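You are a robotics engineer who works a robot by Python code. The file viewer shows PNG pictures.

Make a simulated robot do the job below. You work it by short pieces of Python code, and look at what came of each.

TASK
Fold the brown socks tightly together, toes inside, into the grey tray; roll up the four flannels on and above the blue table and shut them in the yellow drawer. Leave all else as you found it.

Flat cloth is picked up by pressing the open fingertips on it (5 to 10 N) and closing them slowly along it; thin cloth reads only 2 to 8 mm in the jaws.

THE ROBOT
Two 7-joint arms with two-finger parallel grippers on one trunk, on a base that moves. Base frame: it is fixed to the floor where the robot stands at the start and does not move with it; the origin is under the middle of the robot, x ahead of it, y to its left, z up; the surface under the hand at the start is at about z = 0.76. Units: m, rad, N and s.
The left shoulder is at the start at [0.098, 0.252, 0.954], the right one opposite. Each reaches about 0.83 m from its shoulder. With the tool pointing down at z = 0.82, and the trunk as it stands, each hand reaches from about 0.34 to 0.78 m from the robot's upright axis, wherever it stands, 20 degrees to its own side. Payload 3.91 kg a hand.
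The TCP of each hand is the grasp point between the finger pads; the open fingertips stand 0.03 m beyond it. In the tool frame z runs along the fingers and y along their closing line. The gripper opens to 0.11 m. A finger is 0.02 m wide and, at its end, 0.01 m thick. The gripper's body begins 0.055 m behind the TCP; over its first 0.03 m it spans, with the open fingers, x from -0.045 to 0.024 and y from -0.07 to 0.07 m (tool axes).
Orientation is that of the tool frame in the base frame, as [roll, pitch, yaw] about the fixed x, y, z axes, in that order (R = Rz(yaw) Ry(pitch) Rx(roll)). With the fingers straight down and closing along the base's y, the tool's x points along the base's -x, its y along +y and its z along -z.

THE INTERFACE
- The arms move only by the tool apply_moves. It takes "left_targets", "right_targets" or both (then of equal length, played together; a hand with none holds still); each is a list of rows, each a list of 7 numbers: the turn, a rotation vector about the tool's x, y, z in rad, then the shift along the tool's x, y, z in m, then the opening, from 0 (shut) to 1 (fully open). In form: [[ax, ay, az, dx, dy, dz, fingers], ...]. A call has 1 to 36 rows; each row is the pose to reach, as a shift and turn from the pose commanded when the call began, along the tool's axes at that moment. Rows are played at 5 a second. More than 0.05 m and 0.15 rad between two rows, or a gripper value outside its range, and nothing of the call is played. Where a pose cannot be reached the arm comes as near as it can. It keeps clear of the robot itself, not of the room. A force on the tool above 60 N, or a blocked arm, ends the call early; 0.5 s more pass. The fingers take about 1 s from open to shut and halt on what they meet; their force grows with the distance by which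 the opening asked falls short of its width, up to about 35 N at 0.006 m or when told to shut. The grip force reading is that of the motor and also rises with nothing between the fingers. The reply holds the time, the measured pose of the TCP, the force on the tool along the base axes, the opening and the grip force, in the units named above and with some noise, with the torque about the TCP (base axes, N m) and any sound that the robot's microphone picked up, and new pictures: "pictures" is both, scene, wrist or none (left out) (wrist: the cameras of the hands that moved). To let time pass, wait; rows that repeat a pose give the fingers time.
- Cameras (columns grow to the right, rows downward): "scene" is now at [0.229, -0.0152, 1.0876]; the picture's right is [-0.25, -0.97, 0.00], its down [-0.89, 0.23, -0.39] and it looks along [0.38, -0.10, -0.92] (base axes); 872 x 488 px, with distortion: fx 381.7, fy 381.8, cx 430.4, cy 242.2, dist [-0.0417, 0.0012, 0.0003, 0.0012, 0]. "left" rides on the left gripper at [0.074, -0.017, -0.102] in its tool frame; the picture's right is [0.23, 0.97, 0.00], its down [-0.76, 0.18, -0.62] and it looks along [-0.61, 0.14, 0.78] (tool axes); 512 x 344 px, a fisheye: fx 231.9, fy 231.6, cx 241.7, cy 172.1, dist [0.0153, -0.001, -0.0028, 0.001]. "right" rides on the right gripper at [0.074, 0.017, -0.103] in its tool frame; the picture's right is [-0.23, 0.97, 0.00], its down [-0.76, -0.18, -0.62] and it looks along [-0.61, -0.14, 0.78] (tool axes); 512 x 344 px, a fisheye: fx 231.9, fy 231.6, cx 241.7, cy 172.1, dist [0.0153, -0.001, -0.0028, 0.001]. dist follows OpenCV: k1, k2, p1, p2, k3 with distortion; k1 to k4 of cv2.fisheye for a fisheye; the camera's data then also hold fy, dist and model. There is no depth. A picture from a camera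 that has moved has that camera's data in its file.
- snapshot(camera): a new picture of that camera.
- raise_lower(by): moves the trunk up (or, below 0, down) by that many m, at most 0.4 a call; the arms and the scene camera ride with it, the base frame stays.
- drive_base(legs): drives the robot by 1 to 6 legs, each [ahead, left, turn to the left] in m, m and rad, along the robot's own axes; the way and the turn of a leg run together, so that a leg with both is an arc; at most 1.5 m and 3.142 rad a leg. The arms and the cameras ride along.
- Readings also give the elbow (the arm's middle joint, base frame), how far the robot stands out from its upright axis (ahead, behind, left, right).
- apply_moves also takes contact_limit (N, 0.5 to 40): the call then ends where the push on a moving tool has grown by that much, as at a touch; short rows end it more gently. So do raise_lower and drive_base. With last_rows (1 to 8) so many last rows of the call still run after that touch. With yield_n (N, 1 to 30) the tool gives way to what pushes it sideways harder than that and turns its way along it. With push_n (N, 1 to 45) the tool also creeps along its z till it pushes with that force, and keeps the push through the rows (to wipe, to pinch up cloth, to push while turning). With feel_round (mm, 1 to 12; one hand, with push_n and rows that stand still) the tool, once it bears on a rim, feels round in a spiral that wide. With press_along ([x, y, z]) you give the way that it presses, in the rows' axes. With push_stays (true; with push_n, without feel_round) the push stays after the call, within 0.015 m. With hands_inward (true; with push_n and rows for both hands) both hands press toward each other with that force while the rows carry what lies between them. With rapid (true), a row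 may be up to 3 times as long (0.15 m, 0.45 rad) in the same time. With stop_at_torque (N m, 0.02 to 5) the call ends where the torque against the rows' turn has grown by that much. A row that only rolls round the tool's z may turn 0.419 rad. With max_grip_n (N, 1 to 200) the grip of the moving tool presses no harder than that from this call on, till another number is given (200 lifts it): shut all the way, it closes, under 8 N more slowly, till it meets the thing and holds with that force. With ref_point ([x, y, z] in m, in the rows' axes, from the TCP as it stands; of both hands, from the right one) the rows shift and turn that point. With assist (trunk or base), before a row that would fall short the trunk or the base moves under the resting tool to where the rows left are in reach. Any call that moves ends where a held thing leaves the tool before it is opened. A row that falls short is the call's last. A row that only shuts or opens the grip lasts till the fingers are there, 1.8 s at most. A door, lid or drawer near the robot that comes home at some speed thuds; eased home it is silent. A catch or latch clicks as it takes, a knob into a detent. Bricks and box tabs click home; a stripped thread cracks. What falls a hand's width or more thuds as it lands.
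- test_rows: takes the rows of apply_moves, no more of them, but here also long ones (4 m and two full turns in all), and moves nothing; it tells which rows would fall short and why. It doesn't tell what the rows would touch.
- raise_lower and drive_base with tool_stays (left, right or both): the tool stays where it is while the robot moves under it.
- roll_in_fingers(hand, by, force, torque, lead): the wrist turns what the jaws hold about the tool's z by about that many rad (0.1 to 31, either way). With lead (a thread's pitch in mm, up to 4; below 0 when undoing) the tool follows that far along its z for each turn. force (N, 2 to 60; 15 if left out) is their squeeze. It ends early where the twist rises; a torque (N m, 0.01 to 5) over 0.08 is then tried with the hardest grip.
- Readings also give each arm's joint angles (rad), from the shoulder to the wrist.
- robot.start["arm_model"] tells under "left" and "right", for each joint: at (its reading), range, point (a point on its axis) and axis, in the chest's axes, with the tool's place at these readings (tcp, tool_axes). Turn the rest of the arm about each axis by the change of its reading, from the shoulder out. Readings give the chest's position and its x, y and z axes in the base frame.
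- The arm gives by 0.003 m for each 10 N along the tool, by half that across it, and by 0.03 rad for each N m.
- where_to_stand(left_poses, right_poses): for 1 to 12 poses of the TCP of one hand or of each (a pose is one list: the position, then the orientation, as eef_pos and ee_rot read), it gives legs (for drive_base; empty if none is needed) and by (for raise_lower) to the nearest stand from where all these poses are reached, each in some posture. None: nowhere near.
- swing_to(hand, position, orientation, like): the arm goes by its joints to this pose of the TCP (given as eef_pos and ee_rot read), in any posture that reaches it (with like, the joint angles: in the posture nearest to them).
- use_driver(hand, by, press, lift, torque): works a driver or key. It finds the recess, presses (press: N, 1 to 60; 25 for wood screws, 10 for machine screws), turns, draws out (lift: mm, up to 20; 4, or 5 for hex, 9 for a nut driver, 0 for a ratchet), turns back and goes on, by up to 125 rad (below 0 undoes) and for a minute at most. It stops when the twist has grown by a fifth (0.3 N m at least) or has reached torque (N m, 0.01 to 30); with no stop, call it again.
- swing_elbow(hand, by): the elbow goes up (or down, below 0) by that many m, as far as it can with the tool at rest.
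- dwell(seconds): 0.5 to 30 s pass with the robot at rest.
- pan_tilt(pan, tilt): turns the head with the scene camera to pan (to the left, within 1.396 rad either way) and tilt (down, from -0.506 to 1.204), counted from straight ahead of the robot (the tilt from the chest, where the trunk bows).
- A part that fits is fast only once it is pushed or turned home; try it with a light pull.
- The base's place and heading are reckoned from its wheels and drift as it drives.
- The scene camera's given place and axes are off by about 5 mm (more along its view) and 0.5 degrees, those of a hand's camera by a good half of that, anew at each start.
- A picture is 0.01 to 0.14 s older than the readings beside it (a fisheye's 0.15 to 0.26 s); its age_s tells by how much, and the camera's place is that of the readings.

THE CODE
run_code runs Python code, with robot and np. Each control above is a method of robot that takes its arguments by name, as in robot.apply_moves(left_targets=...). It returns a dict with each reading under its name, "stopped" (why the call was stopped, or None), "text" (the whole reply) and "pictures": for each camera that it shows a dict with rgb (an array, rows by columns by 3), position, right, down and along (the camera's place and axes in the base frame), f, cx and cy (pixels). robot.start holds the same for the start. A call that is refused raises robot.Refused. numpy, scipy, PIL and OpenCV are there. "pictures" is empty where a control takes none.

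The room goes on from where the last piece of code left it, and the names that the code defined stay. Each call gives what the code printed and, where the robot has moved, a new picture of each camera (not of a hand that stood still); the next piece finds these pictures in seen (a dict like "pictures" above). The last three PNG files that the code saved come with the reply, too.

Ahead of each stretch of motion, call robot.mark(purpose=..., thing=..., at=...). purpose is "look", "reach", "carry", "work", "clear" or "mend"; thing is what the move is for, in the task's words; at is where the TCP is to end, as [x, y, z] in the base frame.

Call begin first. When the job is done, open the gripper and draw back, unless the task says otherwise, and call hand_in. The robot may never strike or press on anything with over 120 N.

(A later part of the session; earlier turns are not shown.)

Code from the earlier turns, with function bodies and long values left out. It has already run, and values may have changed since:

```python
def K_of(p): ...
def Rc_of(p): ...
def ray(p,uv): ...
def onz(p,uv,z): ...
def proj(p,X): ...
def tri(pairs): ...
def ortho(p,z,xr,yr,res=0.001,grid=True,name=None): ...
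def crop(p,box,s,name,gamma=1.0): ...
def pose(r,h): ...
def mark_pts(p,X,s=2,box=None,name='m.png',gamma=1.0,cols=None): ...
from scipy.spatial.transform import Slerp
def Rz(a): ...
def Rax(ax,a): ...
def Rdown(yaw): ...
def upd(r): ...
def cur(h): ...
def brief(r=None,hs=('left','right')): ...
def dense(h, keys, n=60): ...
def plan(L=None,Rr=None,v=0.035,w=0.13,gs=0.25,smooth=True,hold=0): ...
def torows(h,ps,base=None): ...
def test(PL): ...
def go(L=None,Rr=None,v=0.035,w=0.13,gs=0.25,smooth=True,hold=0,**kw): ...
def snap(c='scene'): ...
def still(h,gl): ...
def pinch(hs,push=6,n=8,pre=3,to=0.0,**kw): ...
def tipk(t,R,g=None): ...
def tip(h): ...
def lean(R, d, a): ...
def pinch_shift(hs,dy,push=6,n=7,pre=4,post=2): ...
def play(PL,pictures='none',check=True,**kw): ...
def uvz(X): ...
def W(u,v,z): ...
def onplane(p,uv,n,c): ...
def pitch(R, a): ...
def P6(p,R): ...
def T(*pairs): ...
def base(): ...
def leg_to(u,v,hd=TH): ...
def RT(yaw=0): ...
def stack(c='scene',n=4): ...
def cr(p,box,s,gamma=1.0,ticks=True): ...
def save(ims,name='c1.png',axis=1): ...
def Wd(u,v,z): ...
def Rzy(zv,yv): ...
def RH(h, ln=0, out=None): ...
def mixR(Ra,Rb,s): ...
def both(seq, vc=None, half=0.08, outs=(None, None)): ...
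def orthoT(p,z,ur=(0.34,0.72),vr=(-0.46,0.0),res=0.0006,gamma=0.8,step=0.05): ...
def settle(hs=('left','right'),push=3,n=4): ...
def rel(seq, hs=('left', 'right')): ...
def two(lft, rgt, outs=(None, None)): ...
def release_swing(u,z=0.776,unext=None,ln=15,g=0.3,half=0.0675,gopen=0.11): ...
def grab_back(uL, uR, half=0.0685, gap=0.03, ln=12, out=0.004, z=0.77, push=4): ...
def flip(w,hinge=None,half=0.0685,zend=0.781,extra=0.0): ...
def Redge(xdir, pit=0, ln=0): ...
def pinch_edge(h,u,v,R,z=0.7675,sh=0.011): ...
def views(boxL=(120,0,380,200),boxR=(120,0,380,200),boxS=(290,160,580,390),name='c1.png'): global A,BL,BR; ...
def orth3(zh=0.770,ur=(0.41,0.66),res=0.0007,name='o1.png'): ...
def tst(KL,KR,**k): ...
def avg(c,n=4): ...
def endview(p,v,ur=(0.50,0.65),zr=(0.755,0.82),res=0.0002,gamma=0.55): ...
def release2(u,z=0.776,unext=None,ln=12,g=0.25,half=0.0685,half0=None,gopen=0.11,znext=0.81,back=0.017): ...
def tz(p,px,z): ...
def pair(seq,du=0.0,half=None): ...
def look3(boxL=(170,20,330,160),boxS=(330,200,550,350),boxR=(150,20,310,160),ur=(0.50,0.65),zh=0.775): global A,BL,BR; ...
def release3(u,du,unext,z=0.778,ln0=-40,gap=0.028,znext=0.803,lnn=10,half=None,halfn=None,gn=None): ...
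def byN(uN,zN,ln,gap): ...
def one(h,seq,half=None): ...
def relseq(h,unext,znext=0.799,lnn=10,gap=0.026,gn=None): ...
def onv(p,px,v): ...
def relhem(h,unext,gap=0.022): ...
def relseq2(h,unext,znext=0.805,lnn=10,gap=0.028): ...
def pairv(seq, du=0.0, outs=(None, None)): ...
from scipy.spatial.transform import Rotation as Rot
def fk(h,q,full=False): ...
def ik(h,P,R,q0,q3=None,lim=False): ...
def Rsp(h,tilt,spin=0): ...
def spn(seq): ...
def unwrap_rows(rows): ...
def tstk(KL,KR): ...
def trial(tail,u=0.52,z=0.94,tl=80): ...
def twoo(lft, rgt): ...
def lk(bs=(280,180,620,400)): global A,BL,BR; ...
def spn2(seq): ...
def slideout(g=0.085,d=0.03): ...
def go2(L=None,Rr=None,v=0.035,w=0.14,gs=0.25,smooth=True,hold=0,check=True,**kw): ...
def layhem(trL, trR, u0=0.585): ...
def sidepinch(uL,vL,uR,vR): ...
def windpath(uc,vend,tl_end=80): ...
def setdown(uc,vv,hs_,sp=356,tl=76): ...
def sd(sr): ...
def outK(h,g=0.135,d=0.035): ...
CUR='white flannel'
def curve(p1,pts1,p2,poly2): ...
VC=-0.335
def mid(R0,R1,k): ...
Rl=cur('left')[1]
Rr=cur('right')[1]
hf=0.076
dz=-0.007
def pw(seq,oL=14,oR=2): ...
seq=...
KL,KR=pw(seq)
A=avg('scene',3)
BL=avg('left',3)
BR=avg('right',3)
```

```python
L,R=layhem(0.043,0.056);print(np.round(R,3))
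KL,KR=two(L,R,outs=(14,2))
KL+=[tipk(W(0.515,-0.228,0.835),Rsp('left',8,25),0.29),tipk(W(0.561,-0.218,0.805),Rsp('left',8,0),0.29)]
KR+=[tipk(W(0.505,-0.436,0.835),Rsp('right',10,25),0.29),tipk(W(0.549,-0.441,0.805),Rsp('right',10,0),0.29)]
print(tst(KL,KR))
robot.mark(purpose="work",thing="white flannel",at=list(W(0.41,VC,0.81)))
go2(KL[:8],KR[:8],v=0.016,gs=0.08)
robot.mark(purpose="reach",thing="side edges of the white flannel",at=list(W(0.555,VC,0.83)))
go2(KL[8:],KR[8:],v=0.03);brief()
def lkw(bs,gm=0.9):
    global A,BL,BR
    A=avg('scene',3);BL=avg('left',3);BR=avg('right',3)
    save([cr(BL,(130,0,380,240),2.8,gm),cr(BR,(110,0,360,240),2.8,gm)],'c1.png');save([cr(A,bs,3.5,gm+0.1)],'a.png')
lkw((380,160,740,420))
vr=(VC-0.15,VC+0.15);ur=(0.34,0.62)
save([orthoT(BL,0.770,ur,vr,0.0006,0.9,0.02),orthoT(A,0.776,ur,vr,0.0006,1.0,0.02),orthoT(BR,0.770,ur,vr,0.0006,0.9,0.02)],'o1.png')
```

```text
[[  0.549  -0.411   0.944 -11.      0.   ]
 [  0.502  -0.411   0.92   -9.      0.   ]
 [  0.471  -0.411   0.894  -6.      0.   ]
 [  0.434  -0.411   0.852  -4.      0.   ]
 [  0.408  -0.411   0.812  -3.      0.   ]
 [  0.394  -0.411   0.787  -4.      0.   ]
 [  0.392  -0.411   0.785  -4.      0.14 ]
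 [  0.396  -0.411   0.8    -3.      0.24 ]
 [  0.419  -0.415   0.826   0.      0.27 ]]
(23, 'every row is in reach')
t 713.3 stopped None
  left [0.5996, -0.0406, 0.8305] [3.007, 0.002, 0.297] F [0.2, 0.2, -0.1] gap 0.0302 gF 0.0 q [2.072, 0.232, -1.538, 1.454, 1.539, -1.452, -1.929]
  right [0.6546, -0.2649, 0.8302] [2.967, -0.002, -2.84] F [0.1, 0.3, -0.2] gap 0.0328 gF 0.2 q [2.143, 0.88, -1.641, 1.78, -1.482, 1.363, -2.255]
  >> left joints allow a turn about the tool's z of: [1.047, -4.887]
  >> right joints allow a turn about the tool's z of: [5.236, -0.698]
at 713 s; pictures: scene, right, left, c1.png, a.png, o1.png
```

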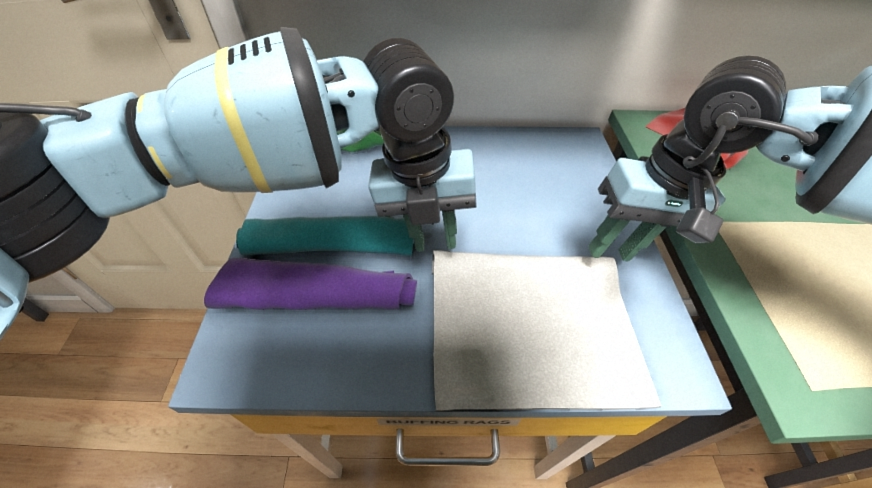

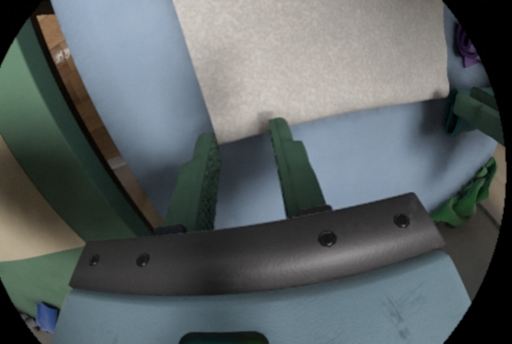

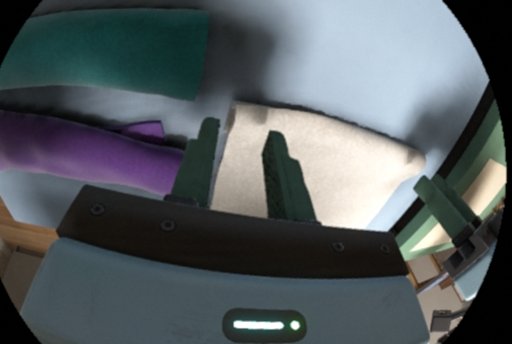

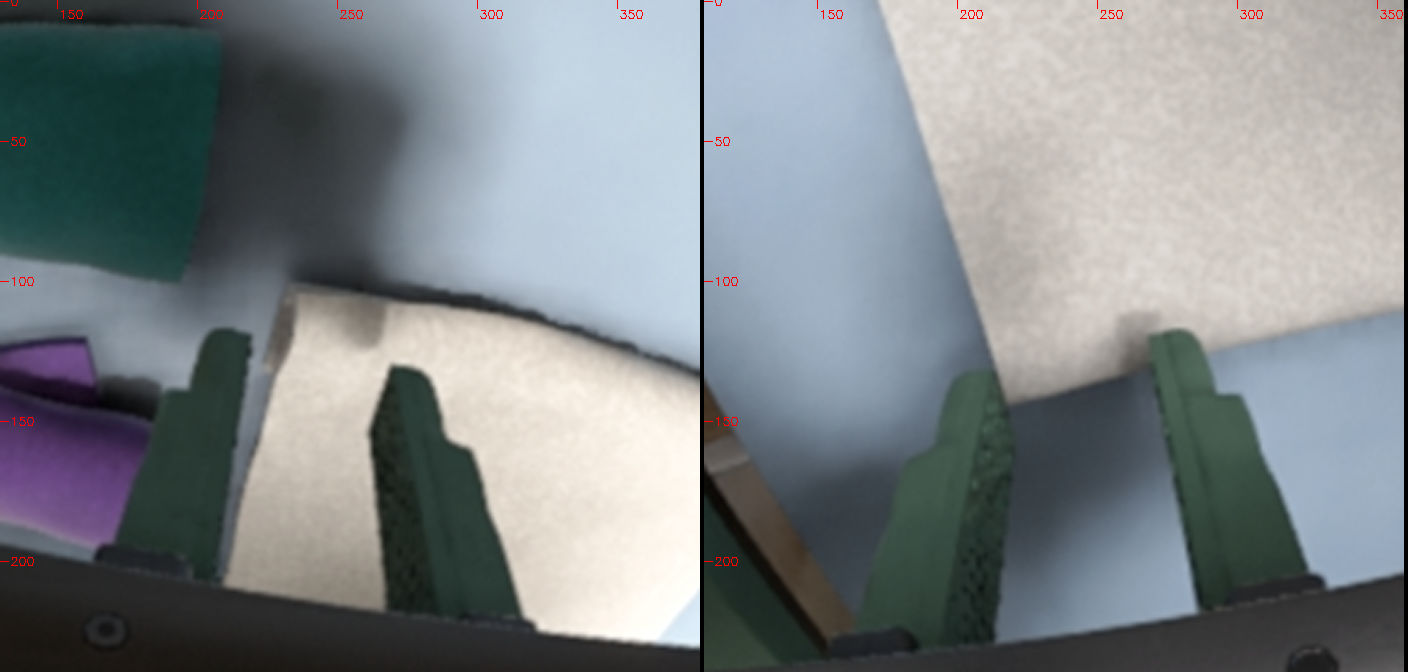

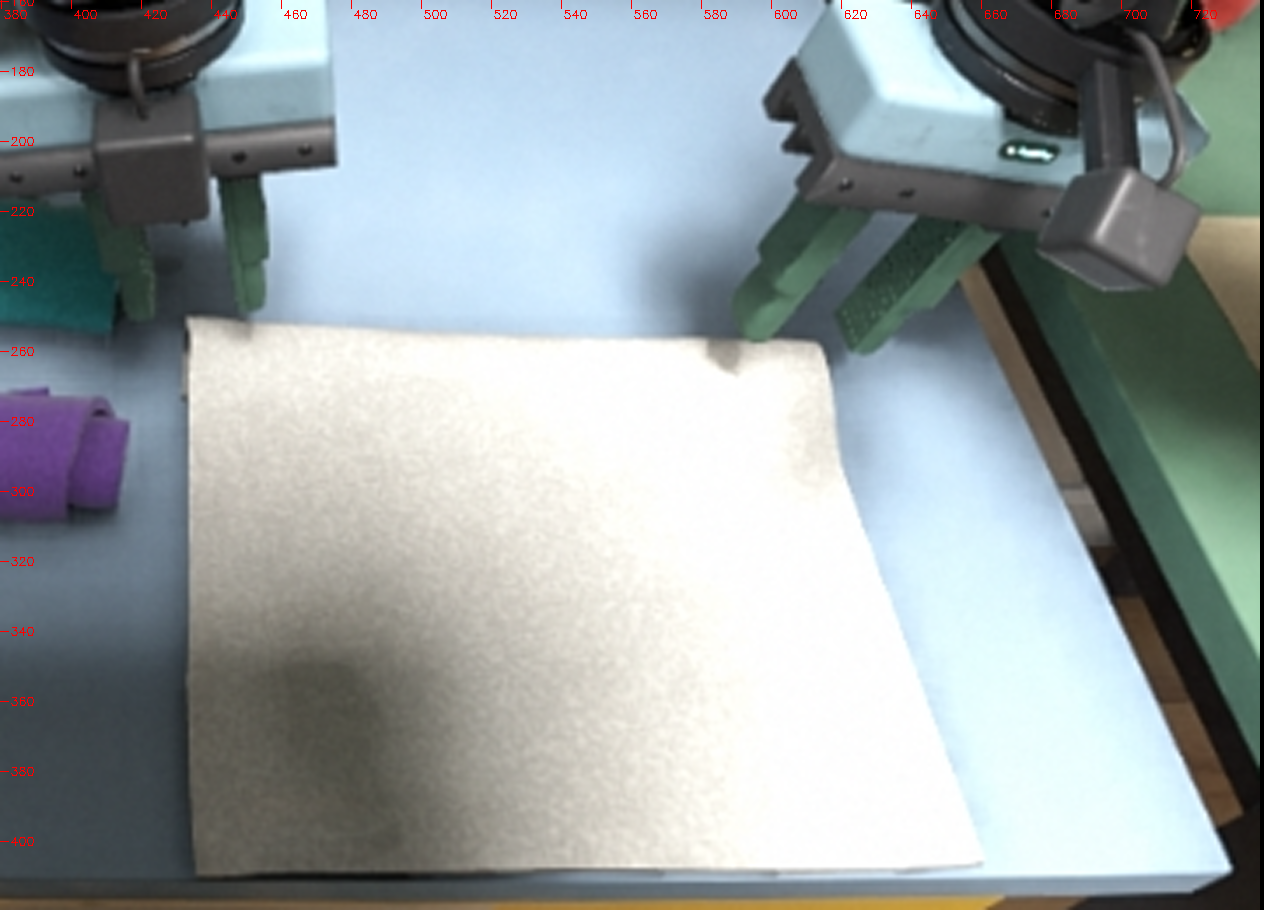

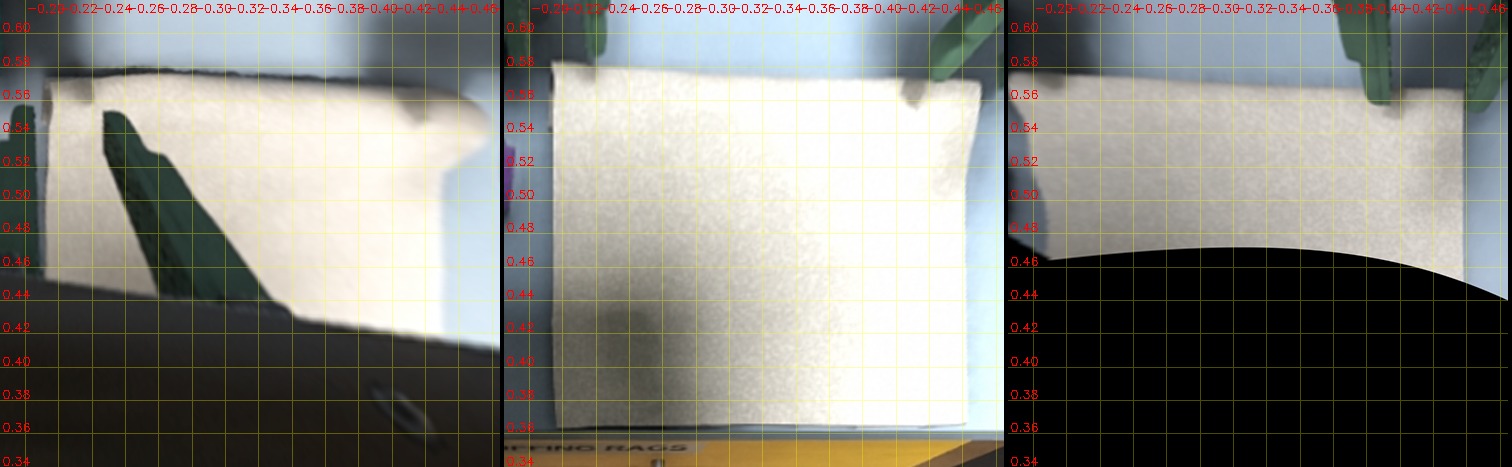

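```python
print(tz(BL,(235,102),0.776),tz(BL,(223,131),0.765),tz(BR,(219,144),0.774))
def sidepinch(uL,vL,gL,uR,vR,gR):
    KL=[tipk(W(uL,vL,0.785),Rsp('left',8,0),gL/0.11),tipk(W(uL,vL,0.7675),Rsp('left',8,0),gL/0.11)]
    KR=[tipk(W(uR,vR,0.785),Rsp('right',8,0),gR/0.11),tipk(W(uR,vR,0.768),Rsp('right',8,0),gR/0.11)]
    robot.mark(purpose="reach",thing="side edges of the "+CUR,at=list(W((uL+uR)/2,(vL+vR)/2,0.793)))
    go(KL,KR,v=0.014)
    r=pinch_shift(['left','right'],{'left':gL/2-0.005,'right':gR/2-0.005},push=4,n=8);brief();print(uvz(tip('left')),uvz(tip('right')))
sidepinch(0.560,-0.222,0.034,0.5525,-0.446,0.036)
lkw((380,160,740,420))
```

```text
[ 0.5748 -0.2125  0.776 ] [ 0.5436 -0.2104  0.765 ] [ 0.5642 -0.4569  0.774 ]
t 717.7 stopped None
  left [0.6029, -0.0572, 0.7951] [2.997, -0.002, 0.297] F [-1.3, -0.2, 4.7] gap 0.0045 gF 34.9 q [2.007, 0.188, -1.555, 1.412, 1.482, -1.4, -1.929]
  right [0.6558, -0.2564, 0.7929] [3.004, 0.004, -2.847] F [0.6, -1.2, 4.1] gap 0.0073 gF 19.2 q [2.08, 0.834, -1.665, 1.752, -1.562, 1.321, -2.225]
  >> left joints allow a turn about the tool's z of: [1.047, -4.887]
  >> right joints allow a turn about the tool's z of: [5.236, -0.698]
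[ 0.5599 -0.2347  0.7694] [ 0.5523 -0.4334  0.7671]
at 718 s; pictures: scene, right, left, c1.png, a.png
```

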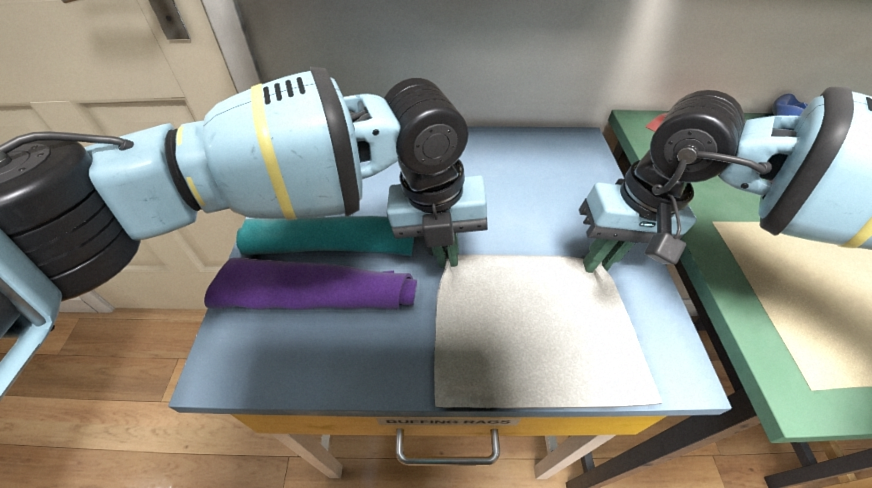

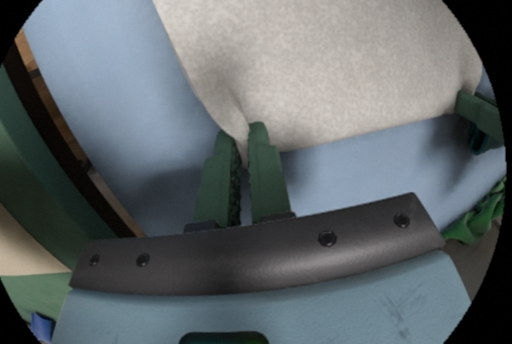

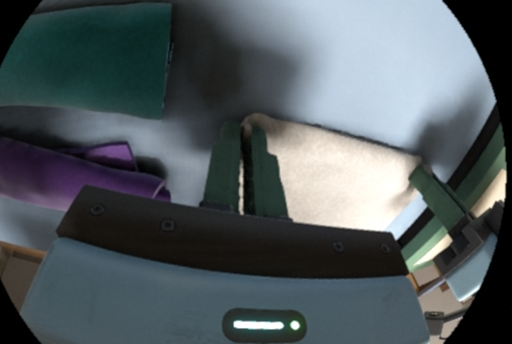

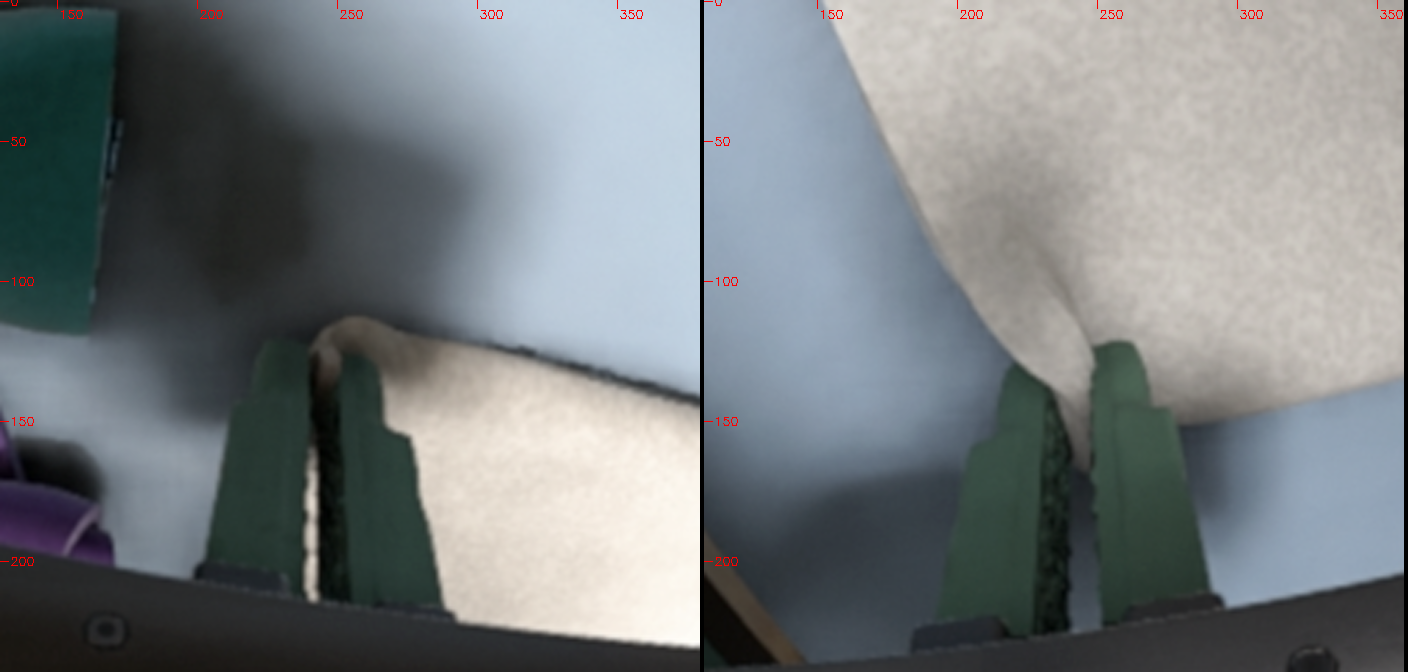

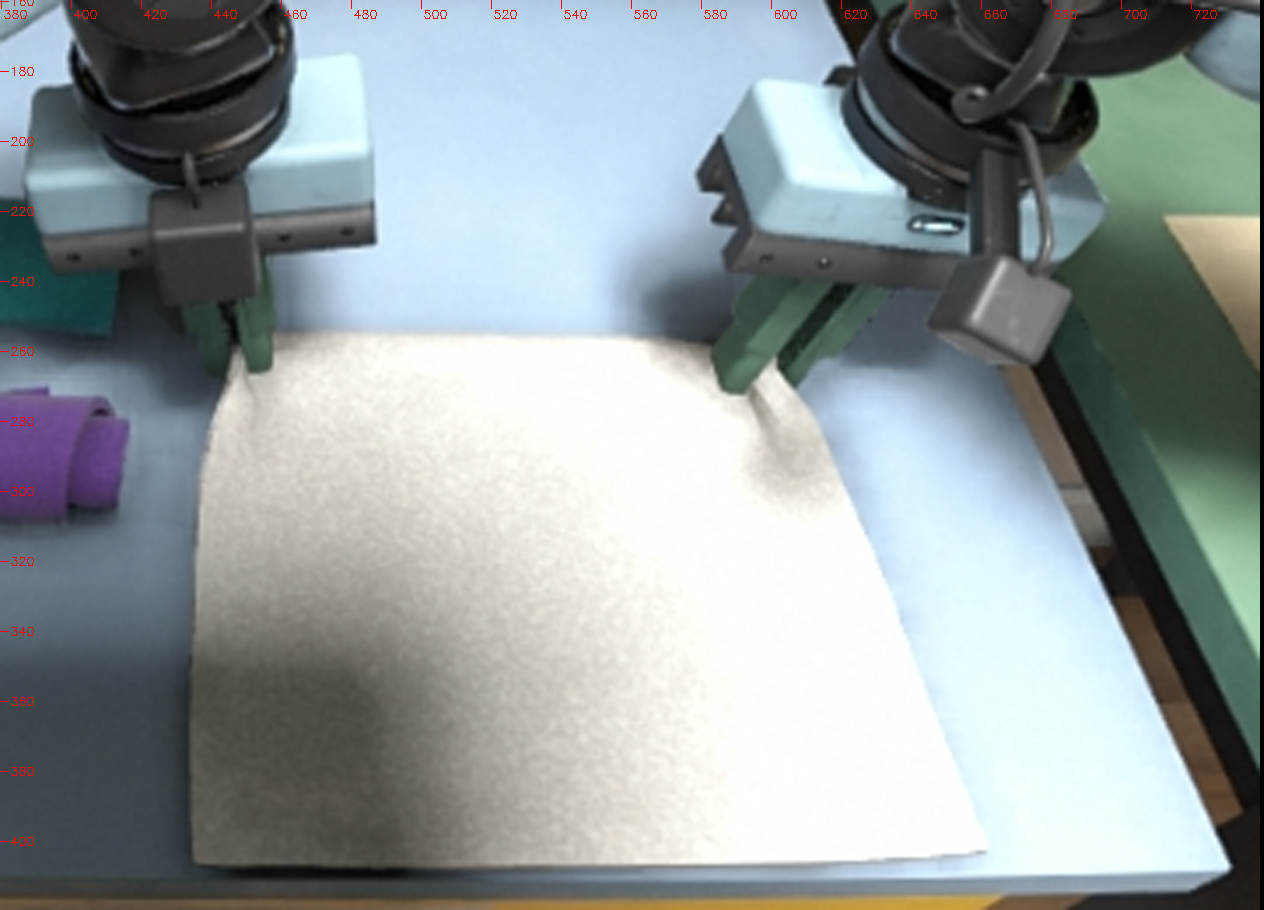

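```python
a=uvz(tip('left'));b=uvz(tip('right'));h0=np.linalg.norm(a-b)/2;vc=(a[1]+b[1])/2;um=(a[0]+b[0])/2;print(h0)
seq=[(um-0.004,vc,h0+0.0003,0.80,18,18,0,0,0),(um-0.015,vc,h0+0.001,0.84,35,35,0,0,0),(0.53,vc+0.004,h0+0.003,0.905,60,60,12,12,0),(0.515,vc+0.012,h0+0.004,0.94,82,82,45,45,0),
     (0.51,vc+0.025,h0+0.005,0.94,84,84,100,100,0),(0.505,vc+0.05,h0+0.0055,0.94,84,84,165,165,0)]
KL,KR=spn2(seq)
KL[0]=tipk(W(a[0]*0.6+um*0.4-0.004,a[1],0.80),Rsp('left',18,0),0);KR[0]=tipk(W(b[0]*0.6+um*0.4-0.004,b[1],0.80),Rsp('right',18,0),0)
robot.mark(purpose="work",thing="white flannel",at=list(W(0.505,vc+0.05,0.94)))
go2(KL,KR,v=0.028,w=0.143);brief()
lkw((340,120,720,400))
```

```text
0.09940385435861847
t 723.7 stopped None
  left [0.5275, 0.0007, 0.9404] [-1.686, 0.26, -2.876] F [0.5, 0.2, -0.4] gap 0.0042 gF 34.9 q [1.653, 0.857, -1.183, 1.923, 2.499, -0.628, 0.077]
  right [0.6052, -0.2484, 0.9412] [-1.679, -0.256, 0.328] F [-1.0, -0.1, 0.2] gap 0.005 gF 35.2 q [2.056, 1.197, -1.698, 1.834, -0.07, 0.915, -0.431]
  >> left joints allow a turn about the tool's z of: [3.491, -3.142]
  >> right joints allow a turn about the tool's z of: [3.84, -3.491]
at 724 s; pictures: scene, right, left, c1.png, a.png
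```

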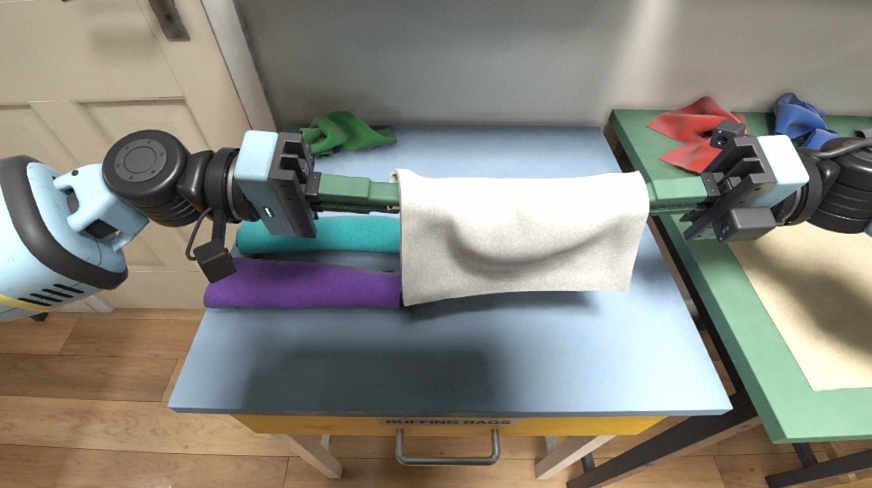

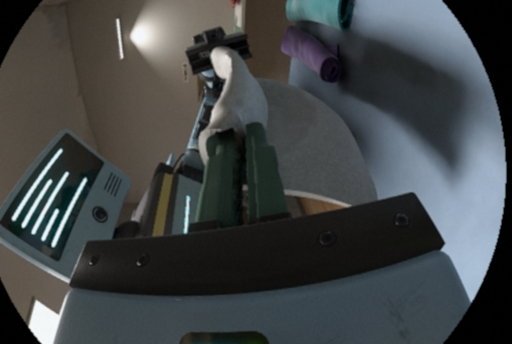

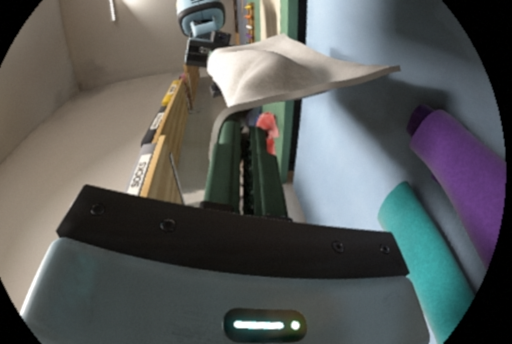

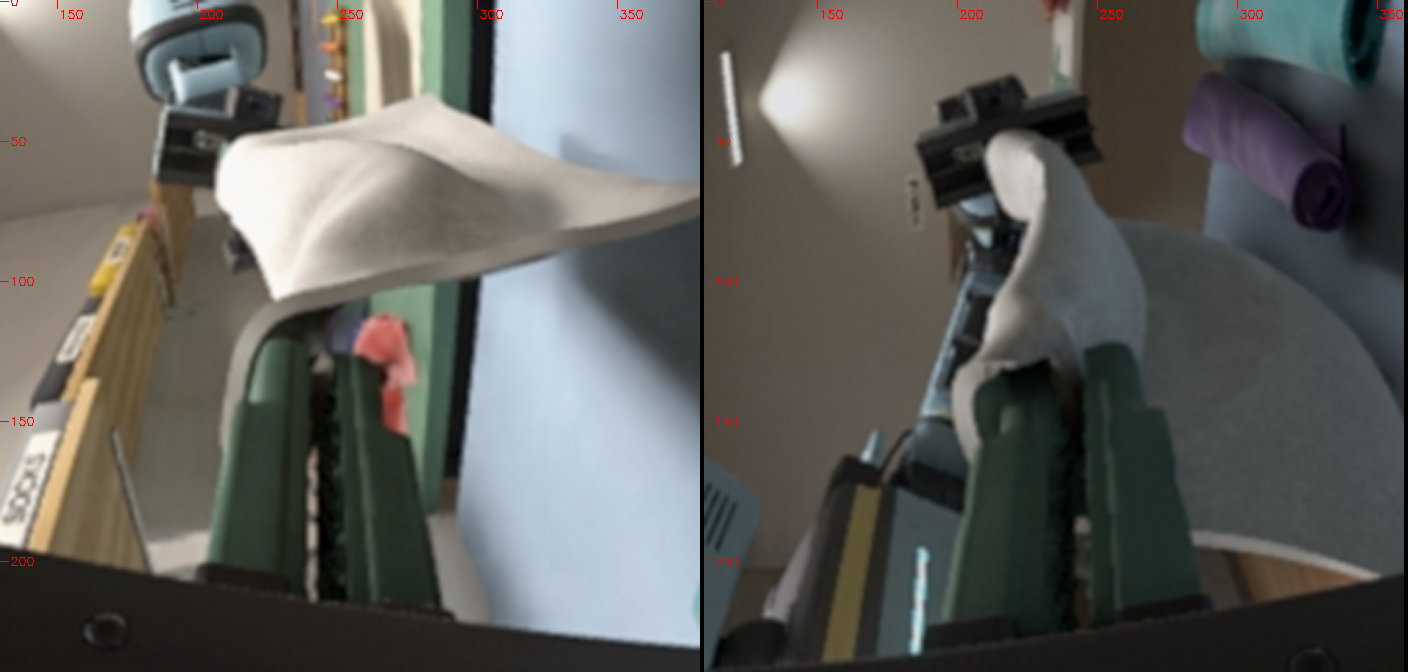

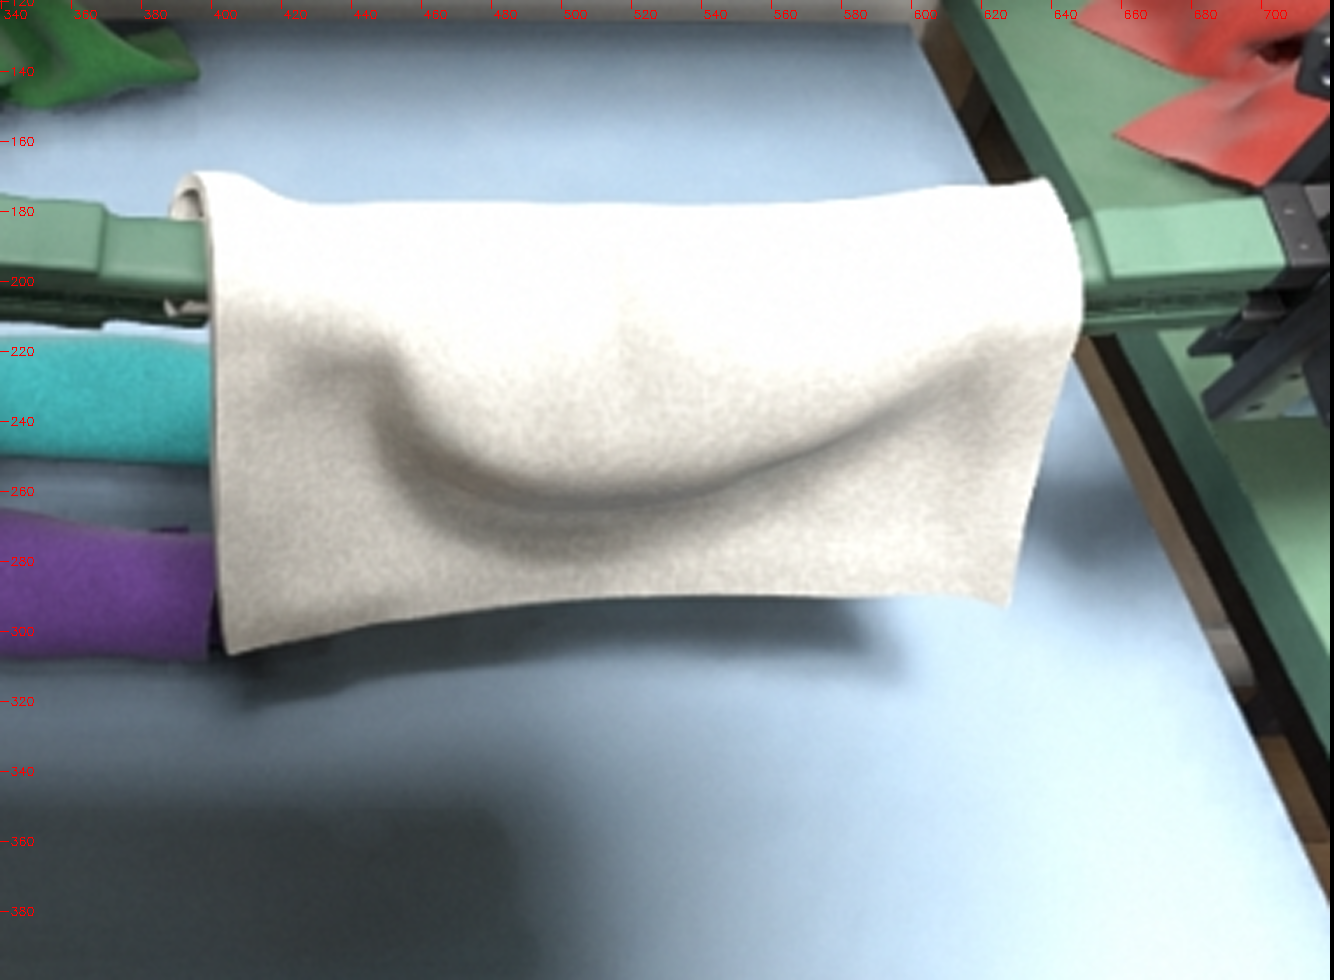

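```python
print(T((A,(405,306)),(BL,(400,69))),T((A,(628,292)),(BL,(282,34))))
print(uvz(tip('left')),uvz(tip('right')))
print(tz(A,(398,200),0.96),tz(A,(649,205),0.96),tz(A,(389,178),0.955))
```

```text
(array([ 0.458 , -0.1812,  0.8269]), [array([-0.7,  2.4]), array([-2.6,  2.6])]) (array([ 0.463 , -0.4266,  0.8472]), [array([-0.2,  3.3]), array([-1.4,  1.7])])
[ 0.5046 -0.1794  0.9375] [ 0.506  -0.3886  0.9385]
[ 0.4937 -0.1807  0.96  ] [ 0.489  -0.4096  0.96  ] [ 0.5299 -0.1694  0.955 ]
at 724 s; pictures: none, as the robot has not moved
```

```python
def spn3(seq):
    # rows (u,vc,half,z,dz(left-right),tiltL,tiltR,spinL,spinR,grip)
    return ([tipk(W(s[0],s[1]+s[2],s[3]+s[4]/2),Rsp('left',s[5],s[7]),s[9]) for s in seq],[tipk(W(s[0],s[1]-s[2],s[3]-s[4]/2),Rsp('right',s[6],s[8]),s[9]) for s in seq])
h1=h0+0.0055
KL,KR=spn3([(0.505,-0.272,h1,0.94,-0.014,86,82,212,160,0),(0.503,-0.24,h1,0.935,-0.018,86,81,250,192,0),(0.50,-0.20,h1,0.925,-0.018,86,80,290,235,0)])
robot.mark(purpose="work",thing="white flannel",at=list(W(0.50,-0.20,0.925)))
go2(KL,KR,v=0.028,w=0.143);brief()
lkw((250,120,630,400))
```

```text
t 727.7 stopped None
  left [0.499, 0.0801, 0.9181] [1.766, -1.216, 0.116] F [0.6, 0.1, -0.6] gap 0.0039 gF 35.1 q [1.353, 0.976, -0.881, 1.881, 2.559, -0.86, 2.121]
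  right [0.575, -0.1703, 0.9382] [-1.866, 0.939, 0.054] F [-1.0, 0.4, 0.1] gap 0.0048 gF 35.4 q [2.297, 1.026, -1.977, 1.95, 0.066, 0.642, 0.703]
  >> left joints allow a turn about the tool's z of: [5.585, -1.047]
  >> right joints allow a turn about the tool's z of: [2.793, -4.712]
at 728 s; pictures: scene, right, left, c1.png, a.png
```

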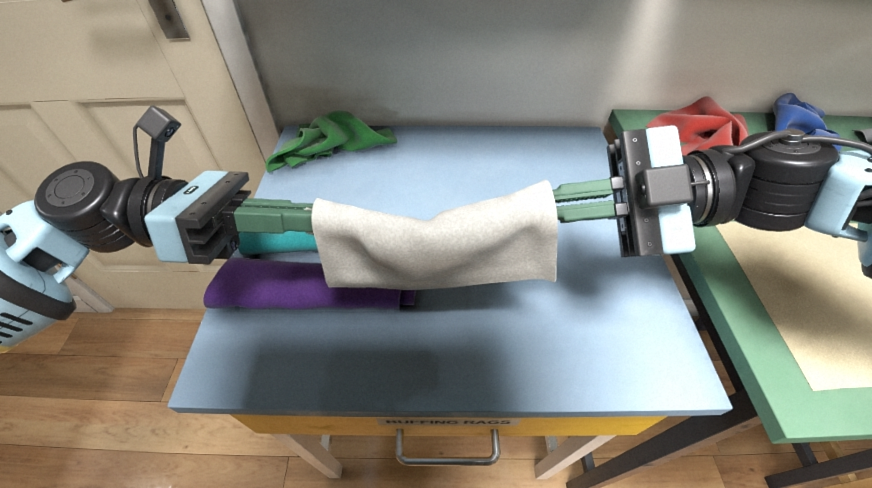

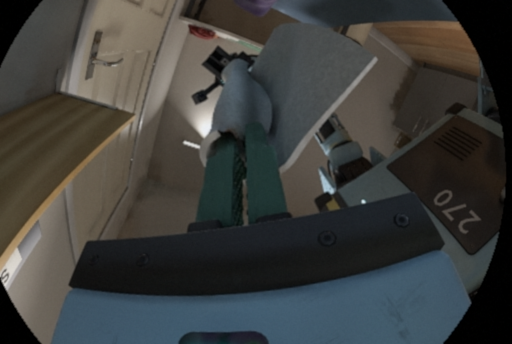

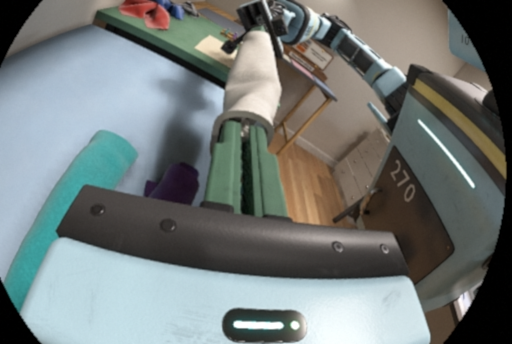

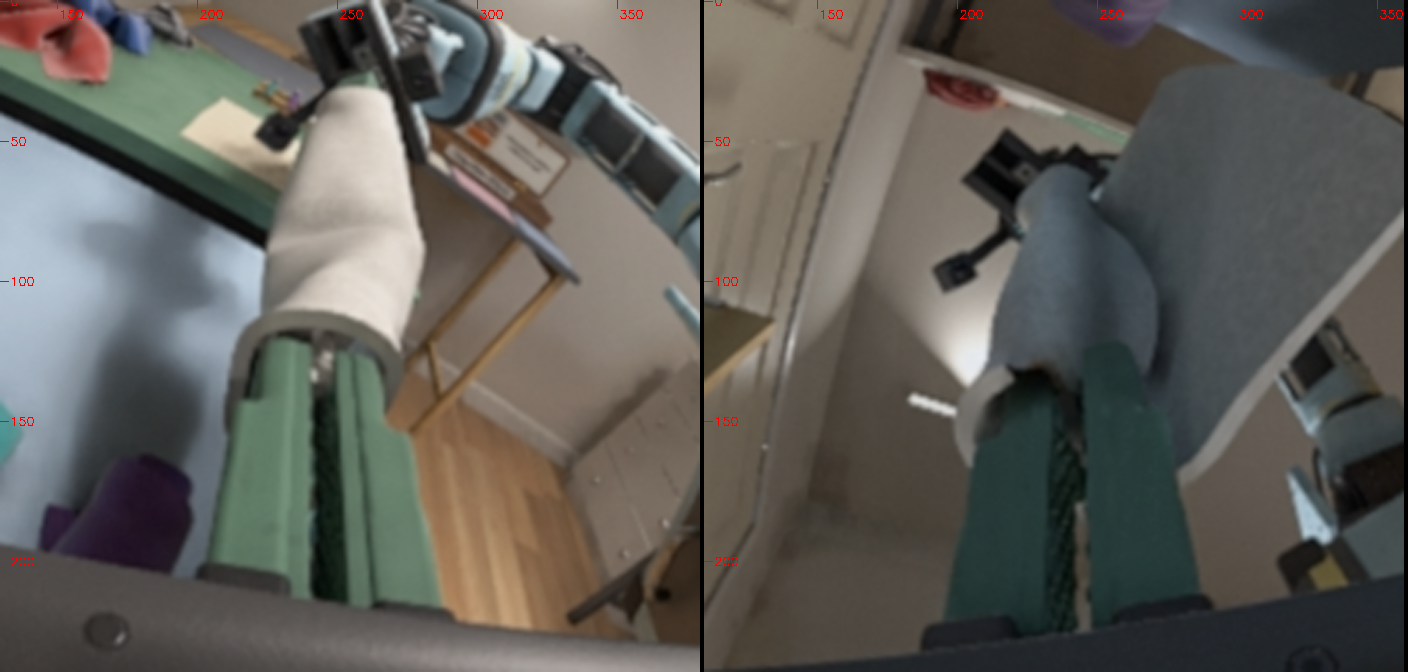

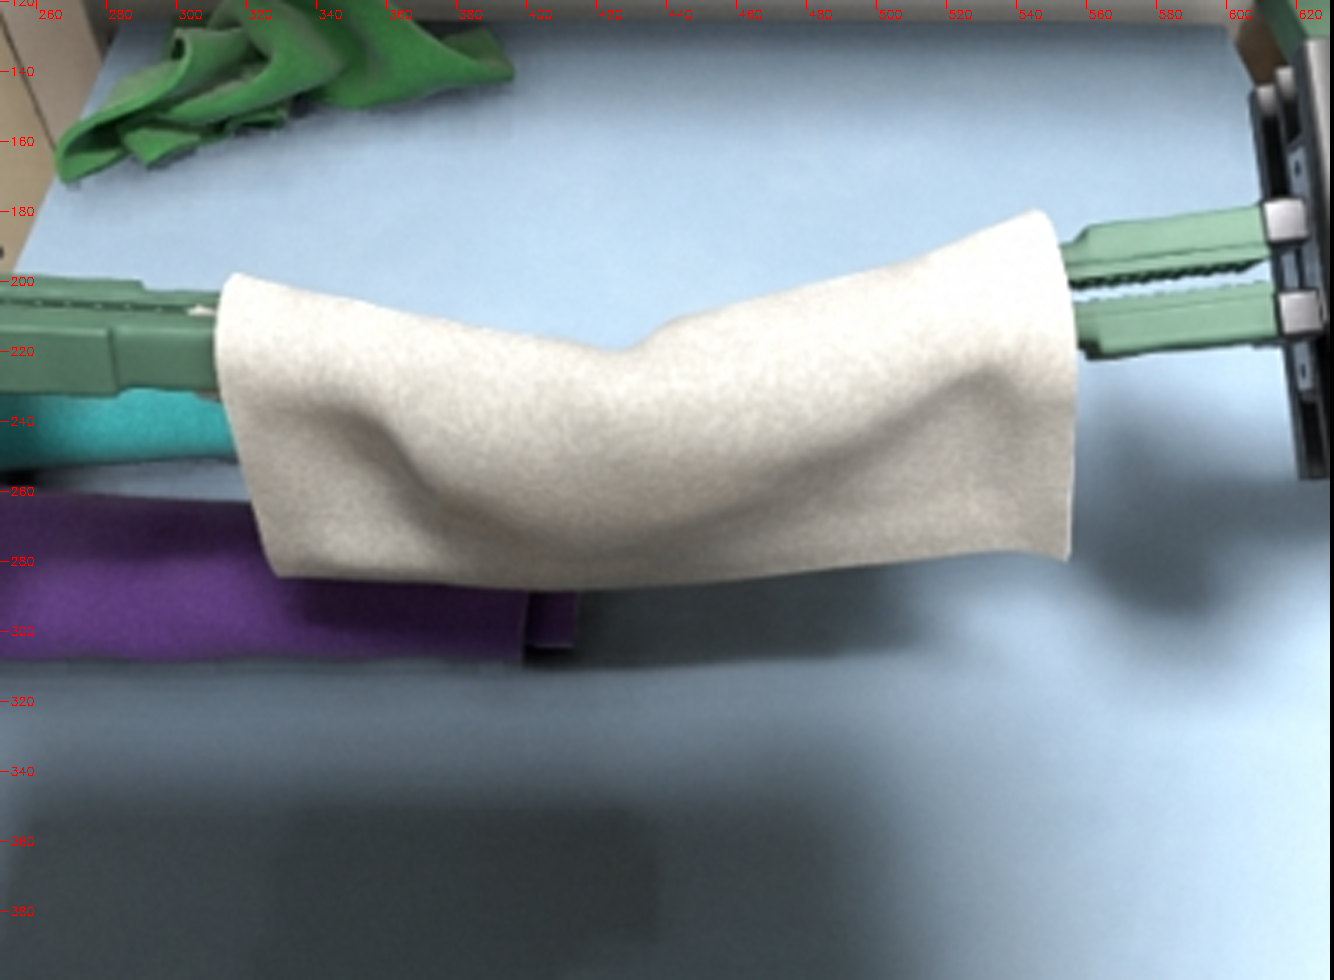

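```python
print(T((A,(555,279)),(BR,(377,58))),T((A,(329,284)),(BR,(275,26))))
h1=h0+0.008;vv=-0.066
KL,KR=spn3([(0.495,-0.14,h1,0.90,-0.012,84,76,322,275,0),(0.497,vv,h1,0.86,-0.004,80,67,348,315,0)])
SL,SR=spn3([(0.495,vv,h1,0.838,0,79,63,351,328,0),(0.478,vv,h1,0.823,0,78,60,353,338,0),(0.457,vv,h1,0.802,0,76,57,355,345,0),(0.436,vv,h1,0.785,0,76,54,356,350,0)])
print(go2(KL+SL,KR+SR,v=0.028,w=0.143,check='only'))
robot.mark(purpose="work",thing="white flannel",at=list(W(0.497,vv,0.86)))
go2(KL,KR,v=0.028,w=0.143);brief()
lkw((120,160,500,420))
```

```text
(array([ 0.4709, -0.3473,  0.8613]), [array([2.7, 3.3]), array([-9.4, -1.7])]) (array([ 0.4833, -0.0931,  0.8265]), [array([1.1, 5.1]), array([-4.1,  0.9])])
16
t 730.8 stopped None
  left [0.4554, 0.2099, 0.8622] [1.749, -0.208, 0.257] F [0.7, -0.3, -0.5] gap 0.0039 gF 34.9 q [1.326, 1.197, -0.958, 1.655, 2.726, -1.173, 2.841]
  right [0.5326, -0.0429, 0.8716] [2.112, 0.703, -2.475] F [-1.2, 0.8, 0.1] gap 0.0045 gF 34.6 q [2.445, 0.531, -2.251, 1.913, 0.597, 0.309, 1.709]
  >> left joints allow a turn about the tool's z of: [6.283, -0.175]
  >> right joints allow a turn about the tool's z of: [1.745, -6.283]
at 731 s; pictures: scene, right, left, c1.png, a.png
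```

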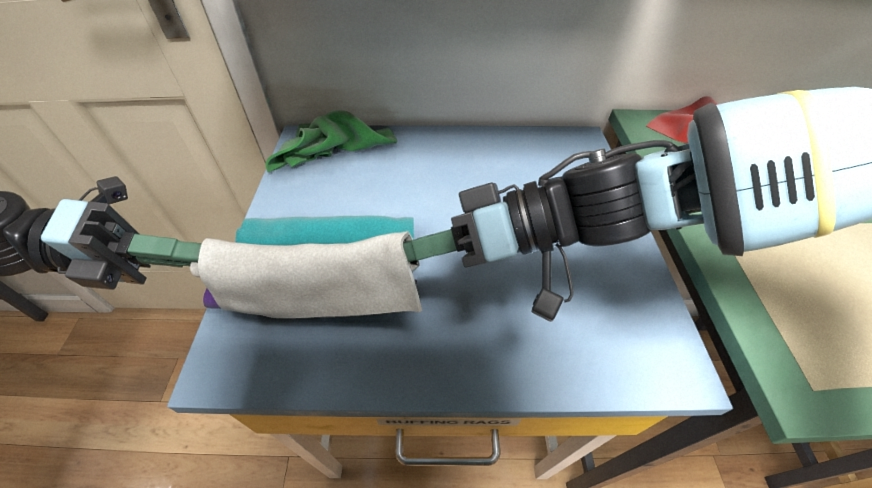

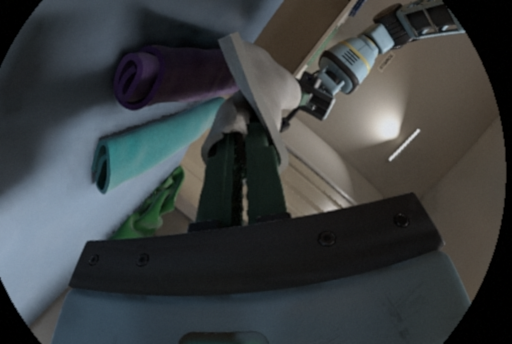

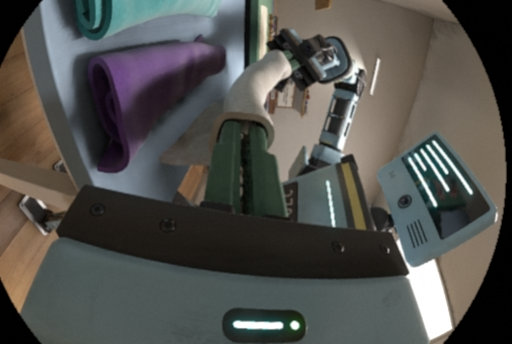

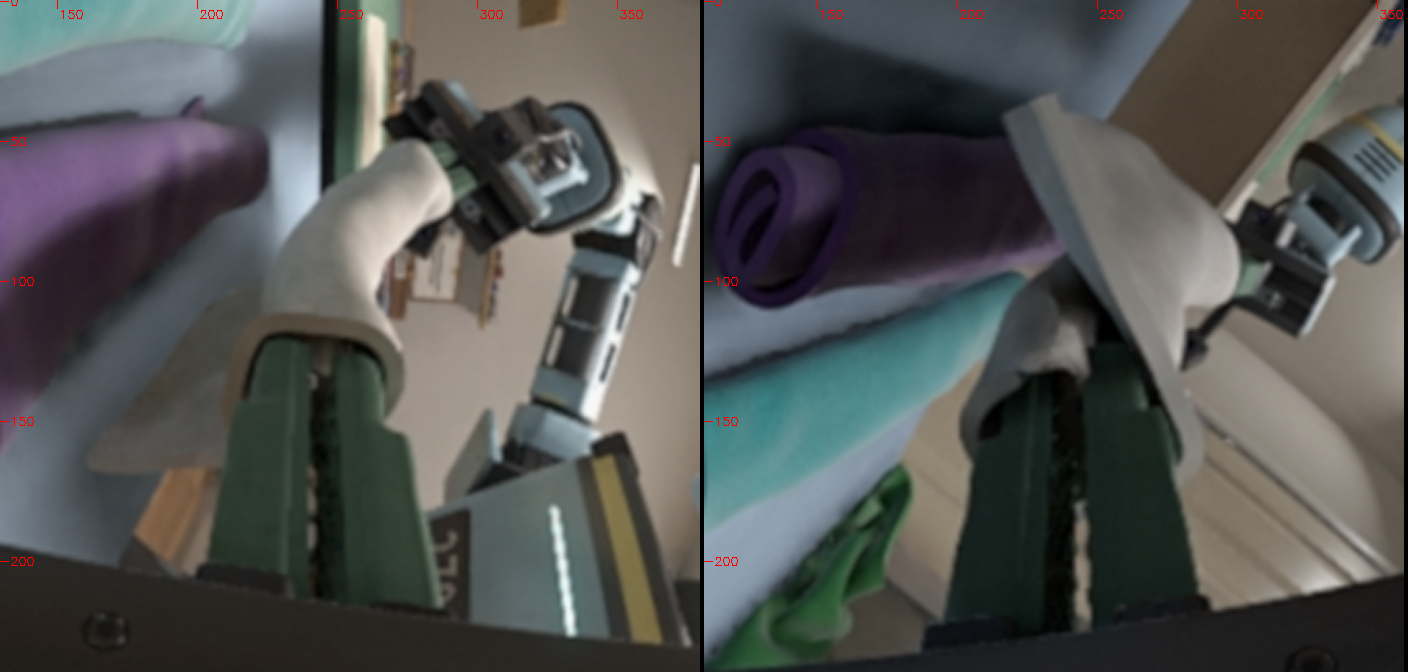

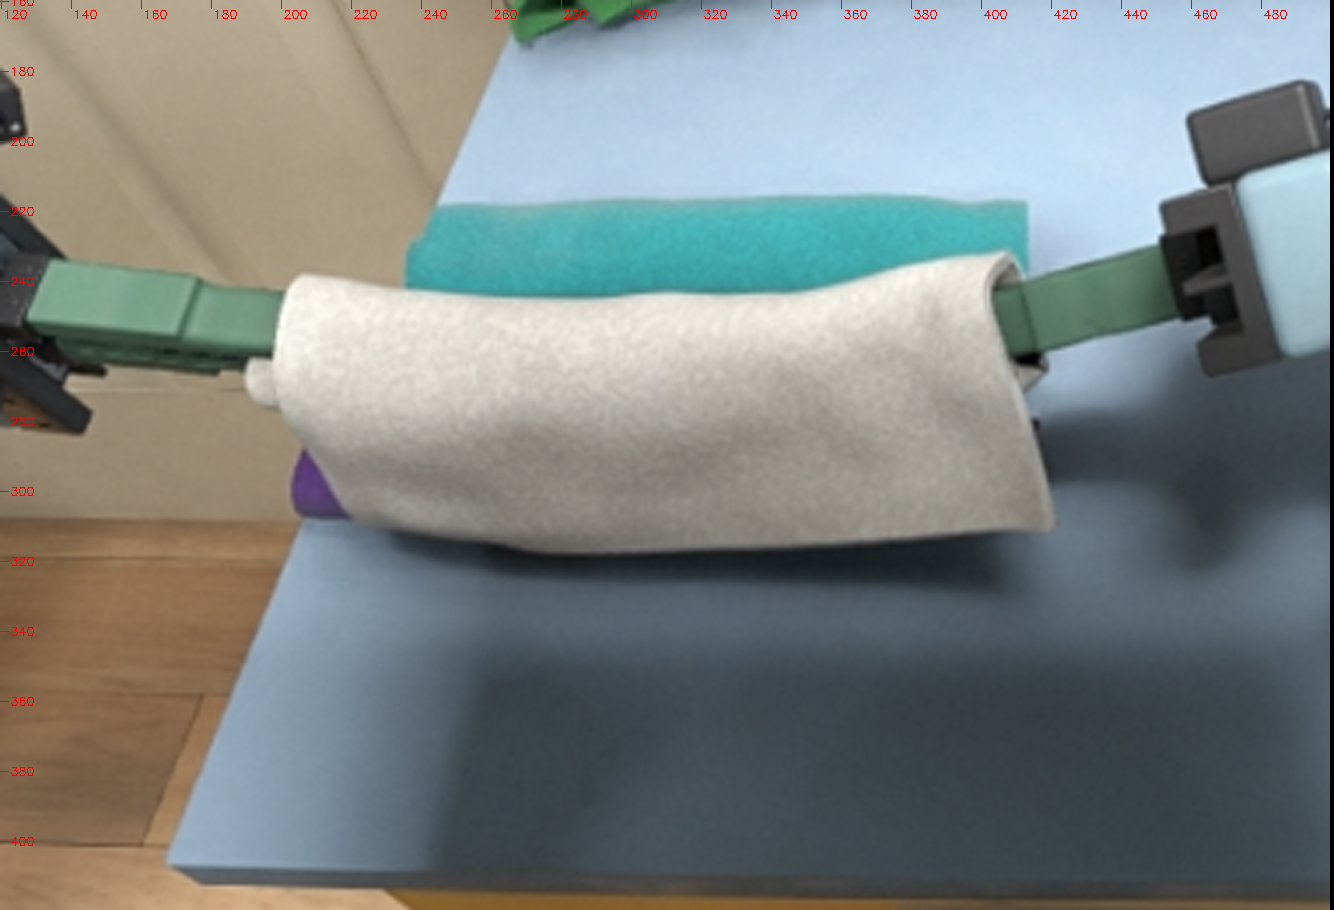

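```python
print(T((A,(420,311)),(BR,(225,38))),T((A,(222,308)),(BL,(161,165))))
print(uvz(tip('left')),uvz(tip('right')))
```

```text
(array([ 0.4486, -0.1995,  0.8318]), [array([0.3, 2.7]), array([-0.1,  6. ])]) (array([0.4719, 0.0455, 0.7978]), [array([-1. ,  0.8]), array([ 0.3, -1.8])])
[0.4968 0.042  0.8577] [ 0.4968 -0.1728  0.8614]
at 731 s; pictures: none, as the robot has not moved
```

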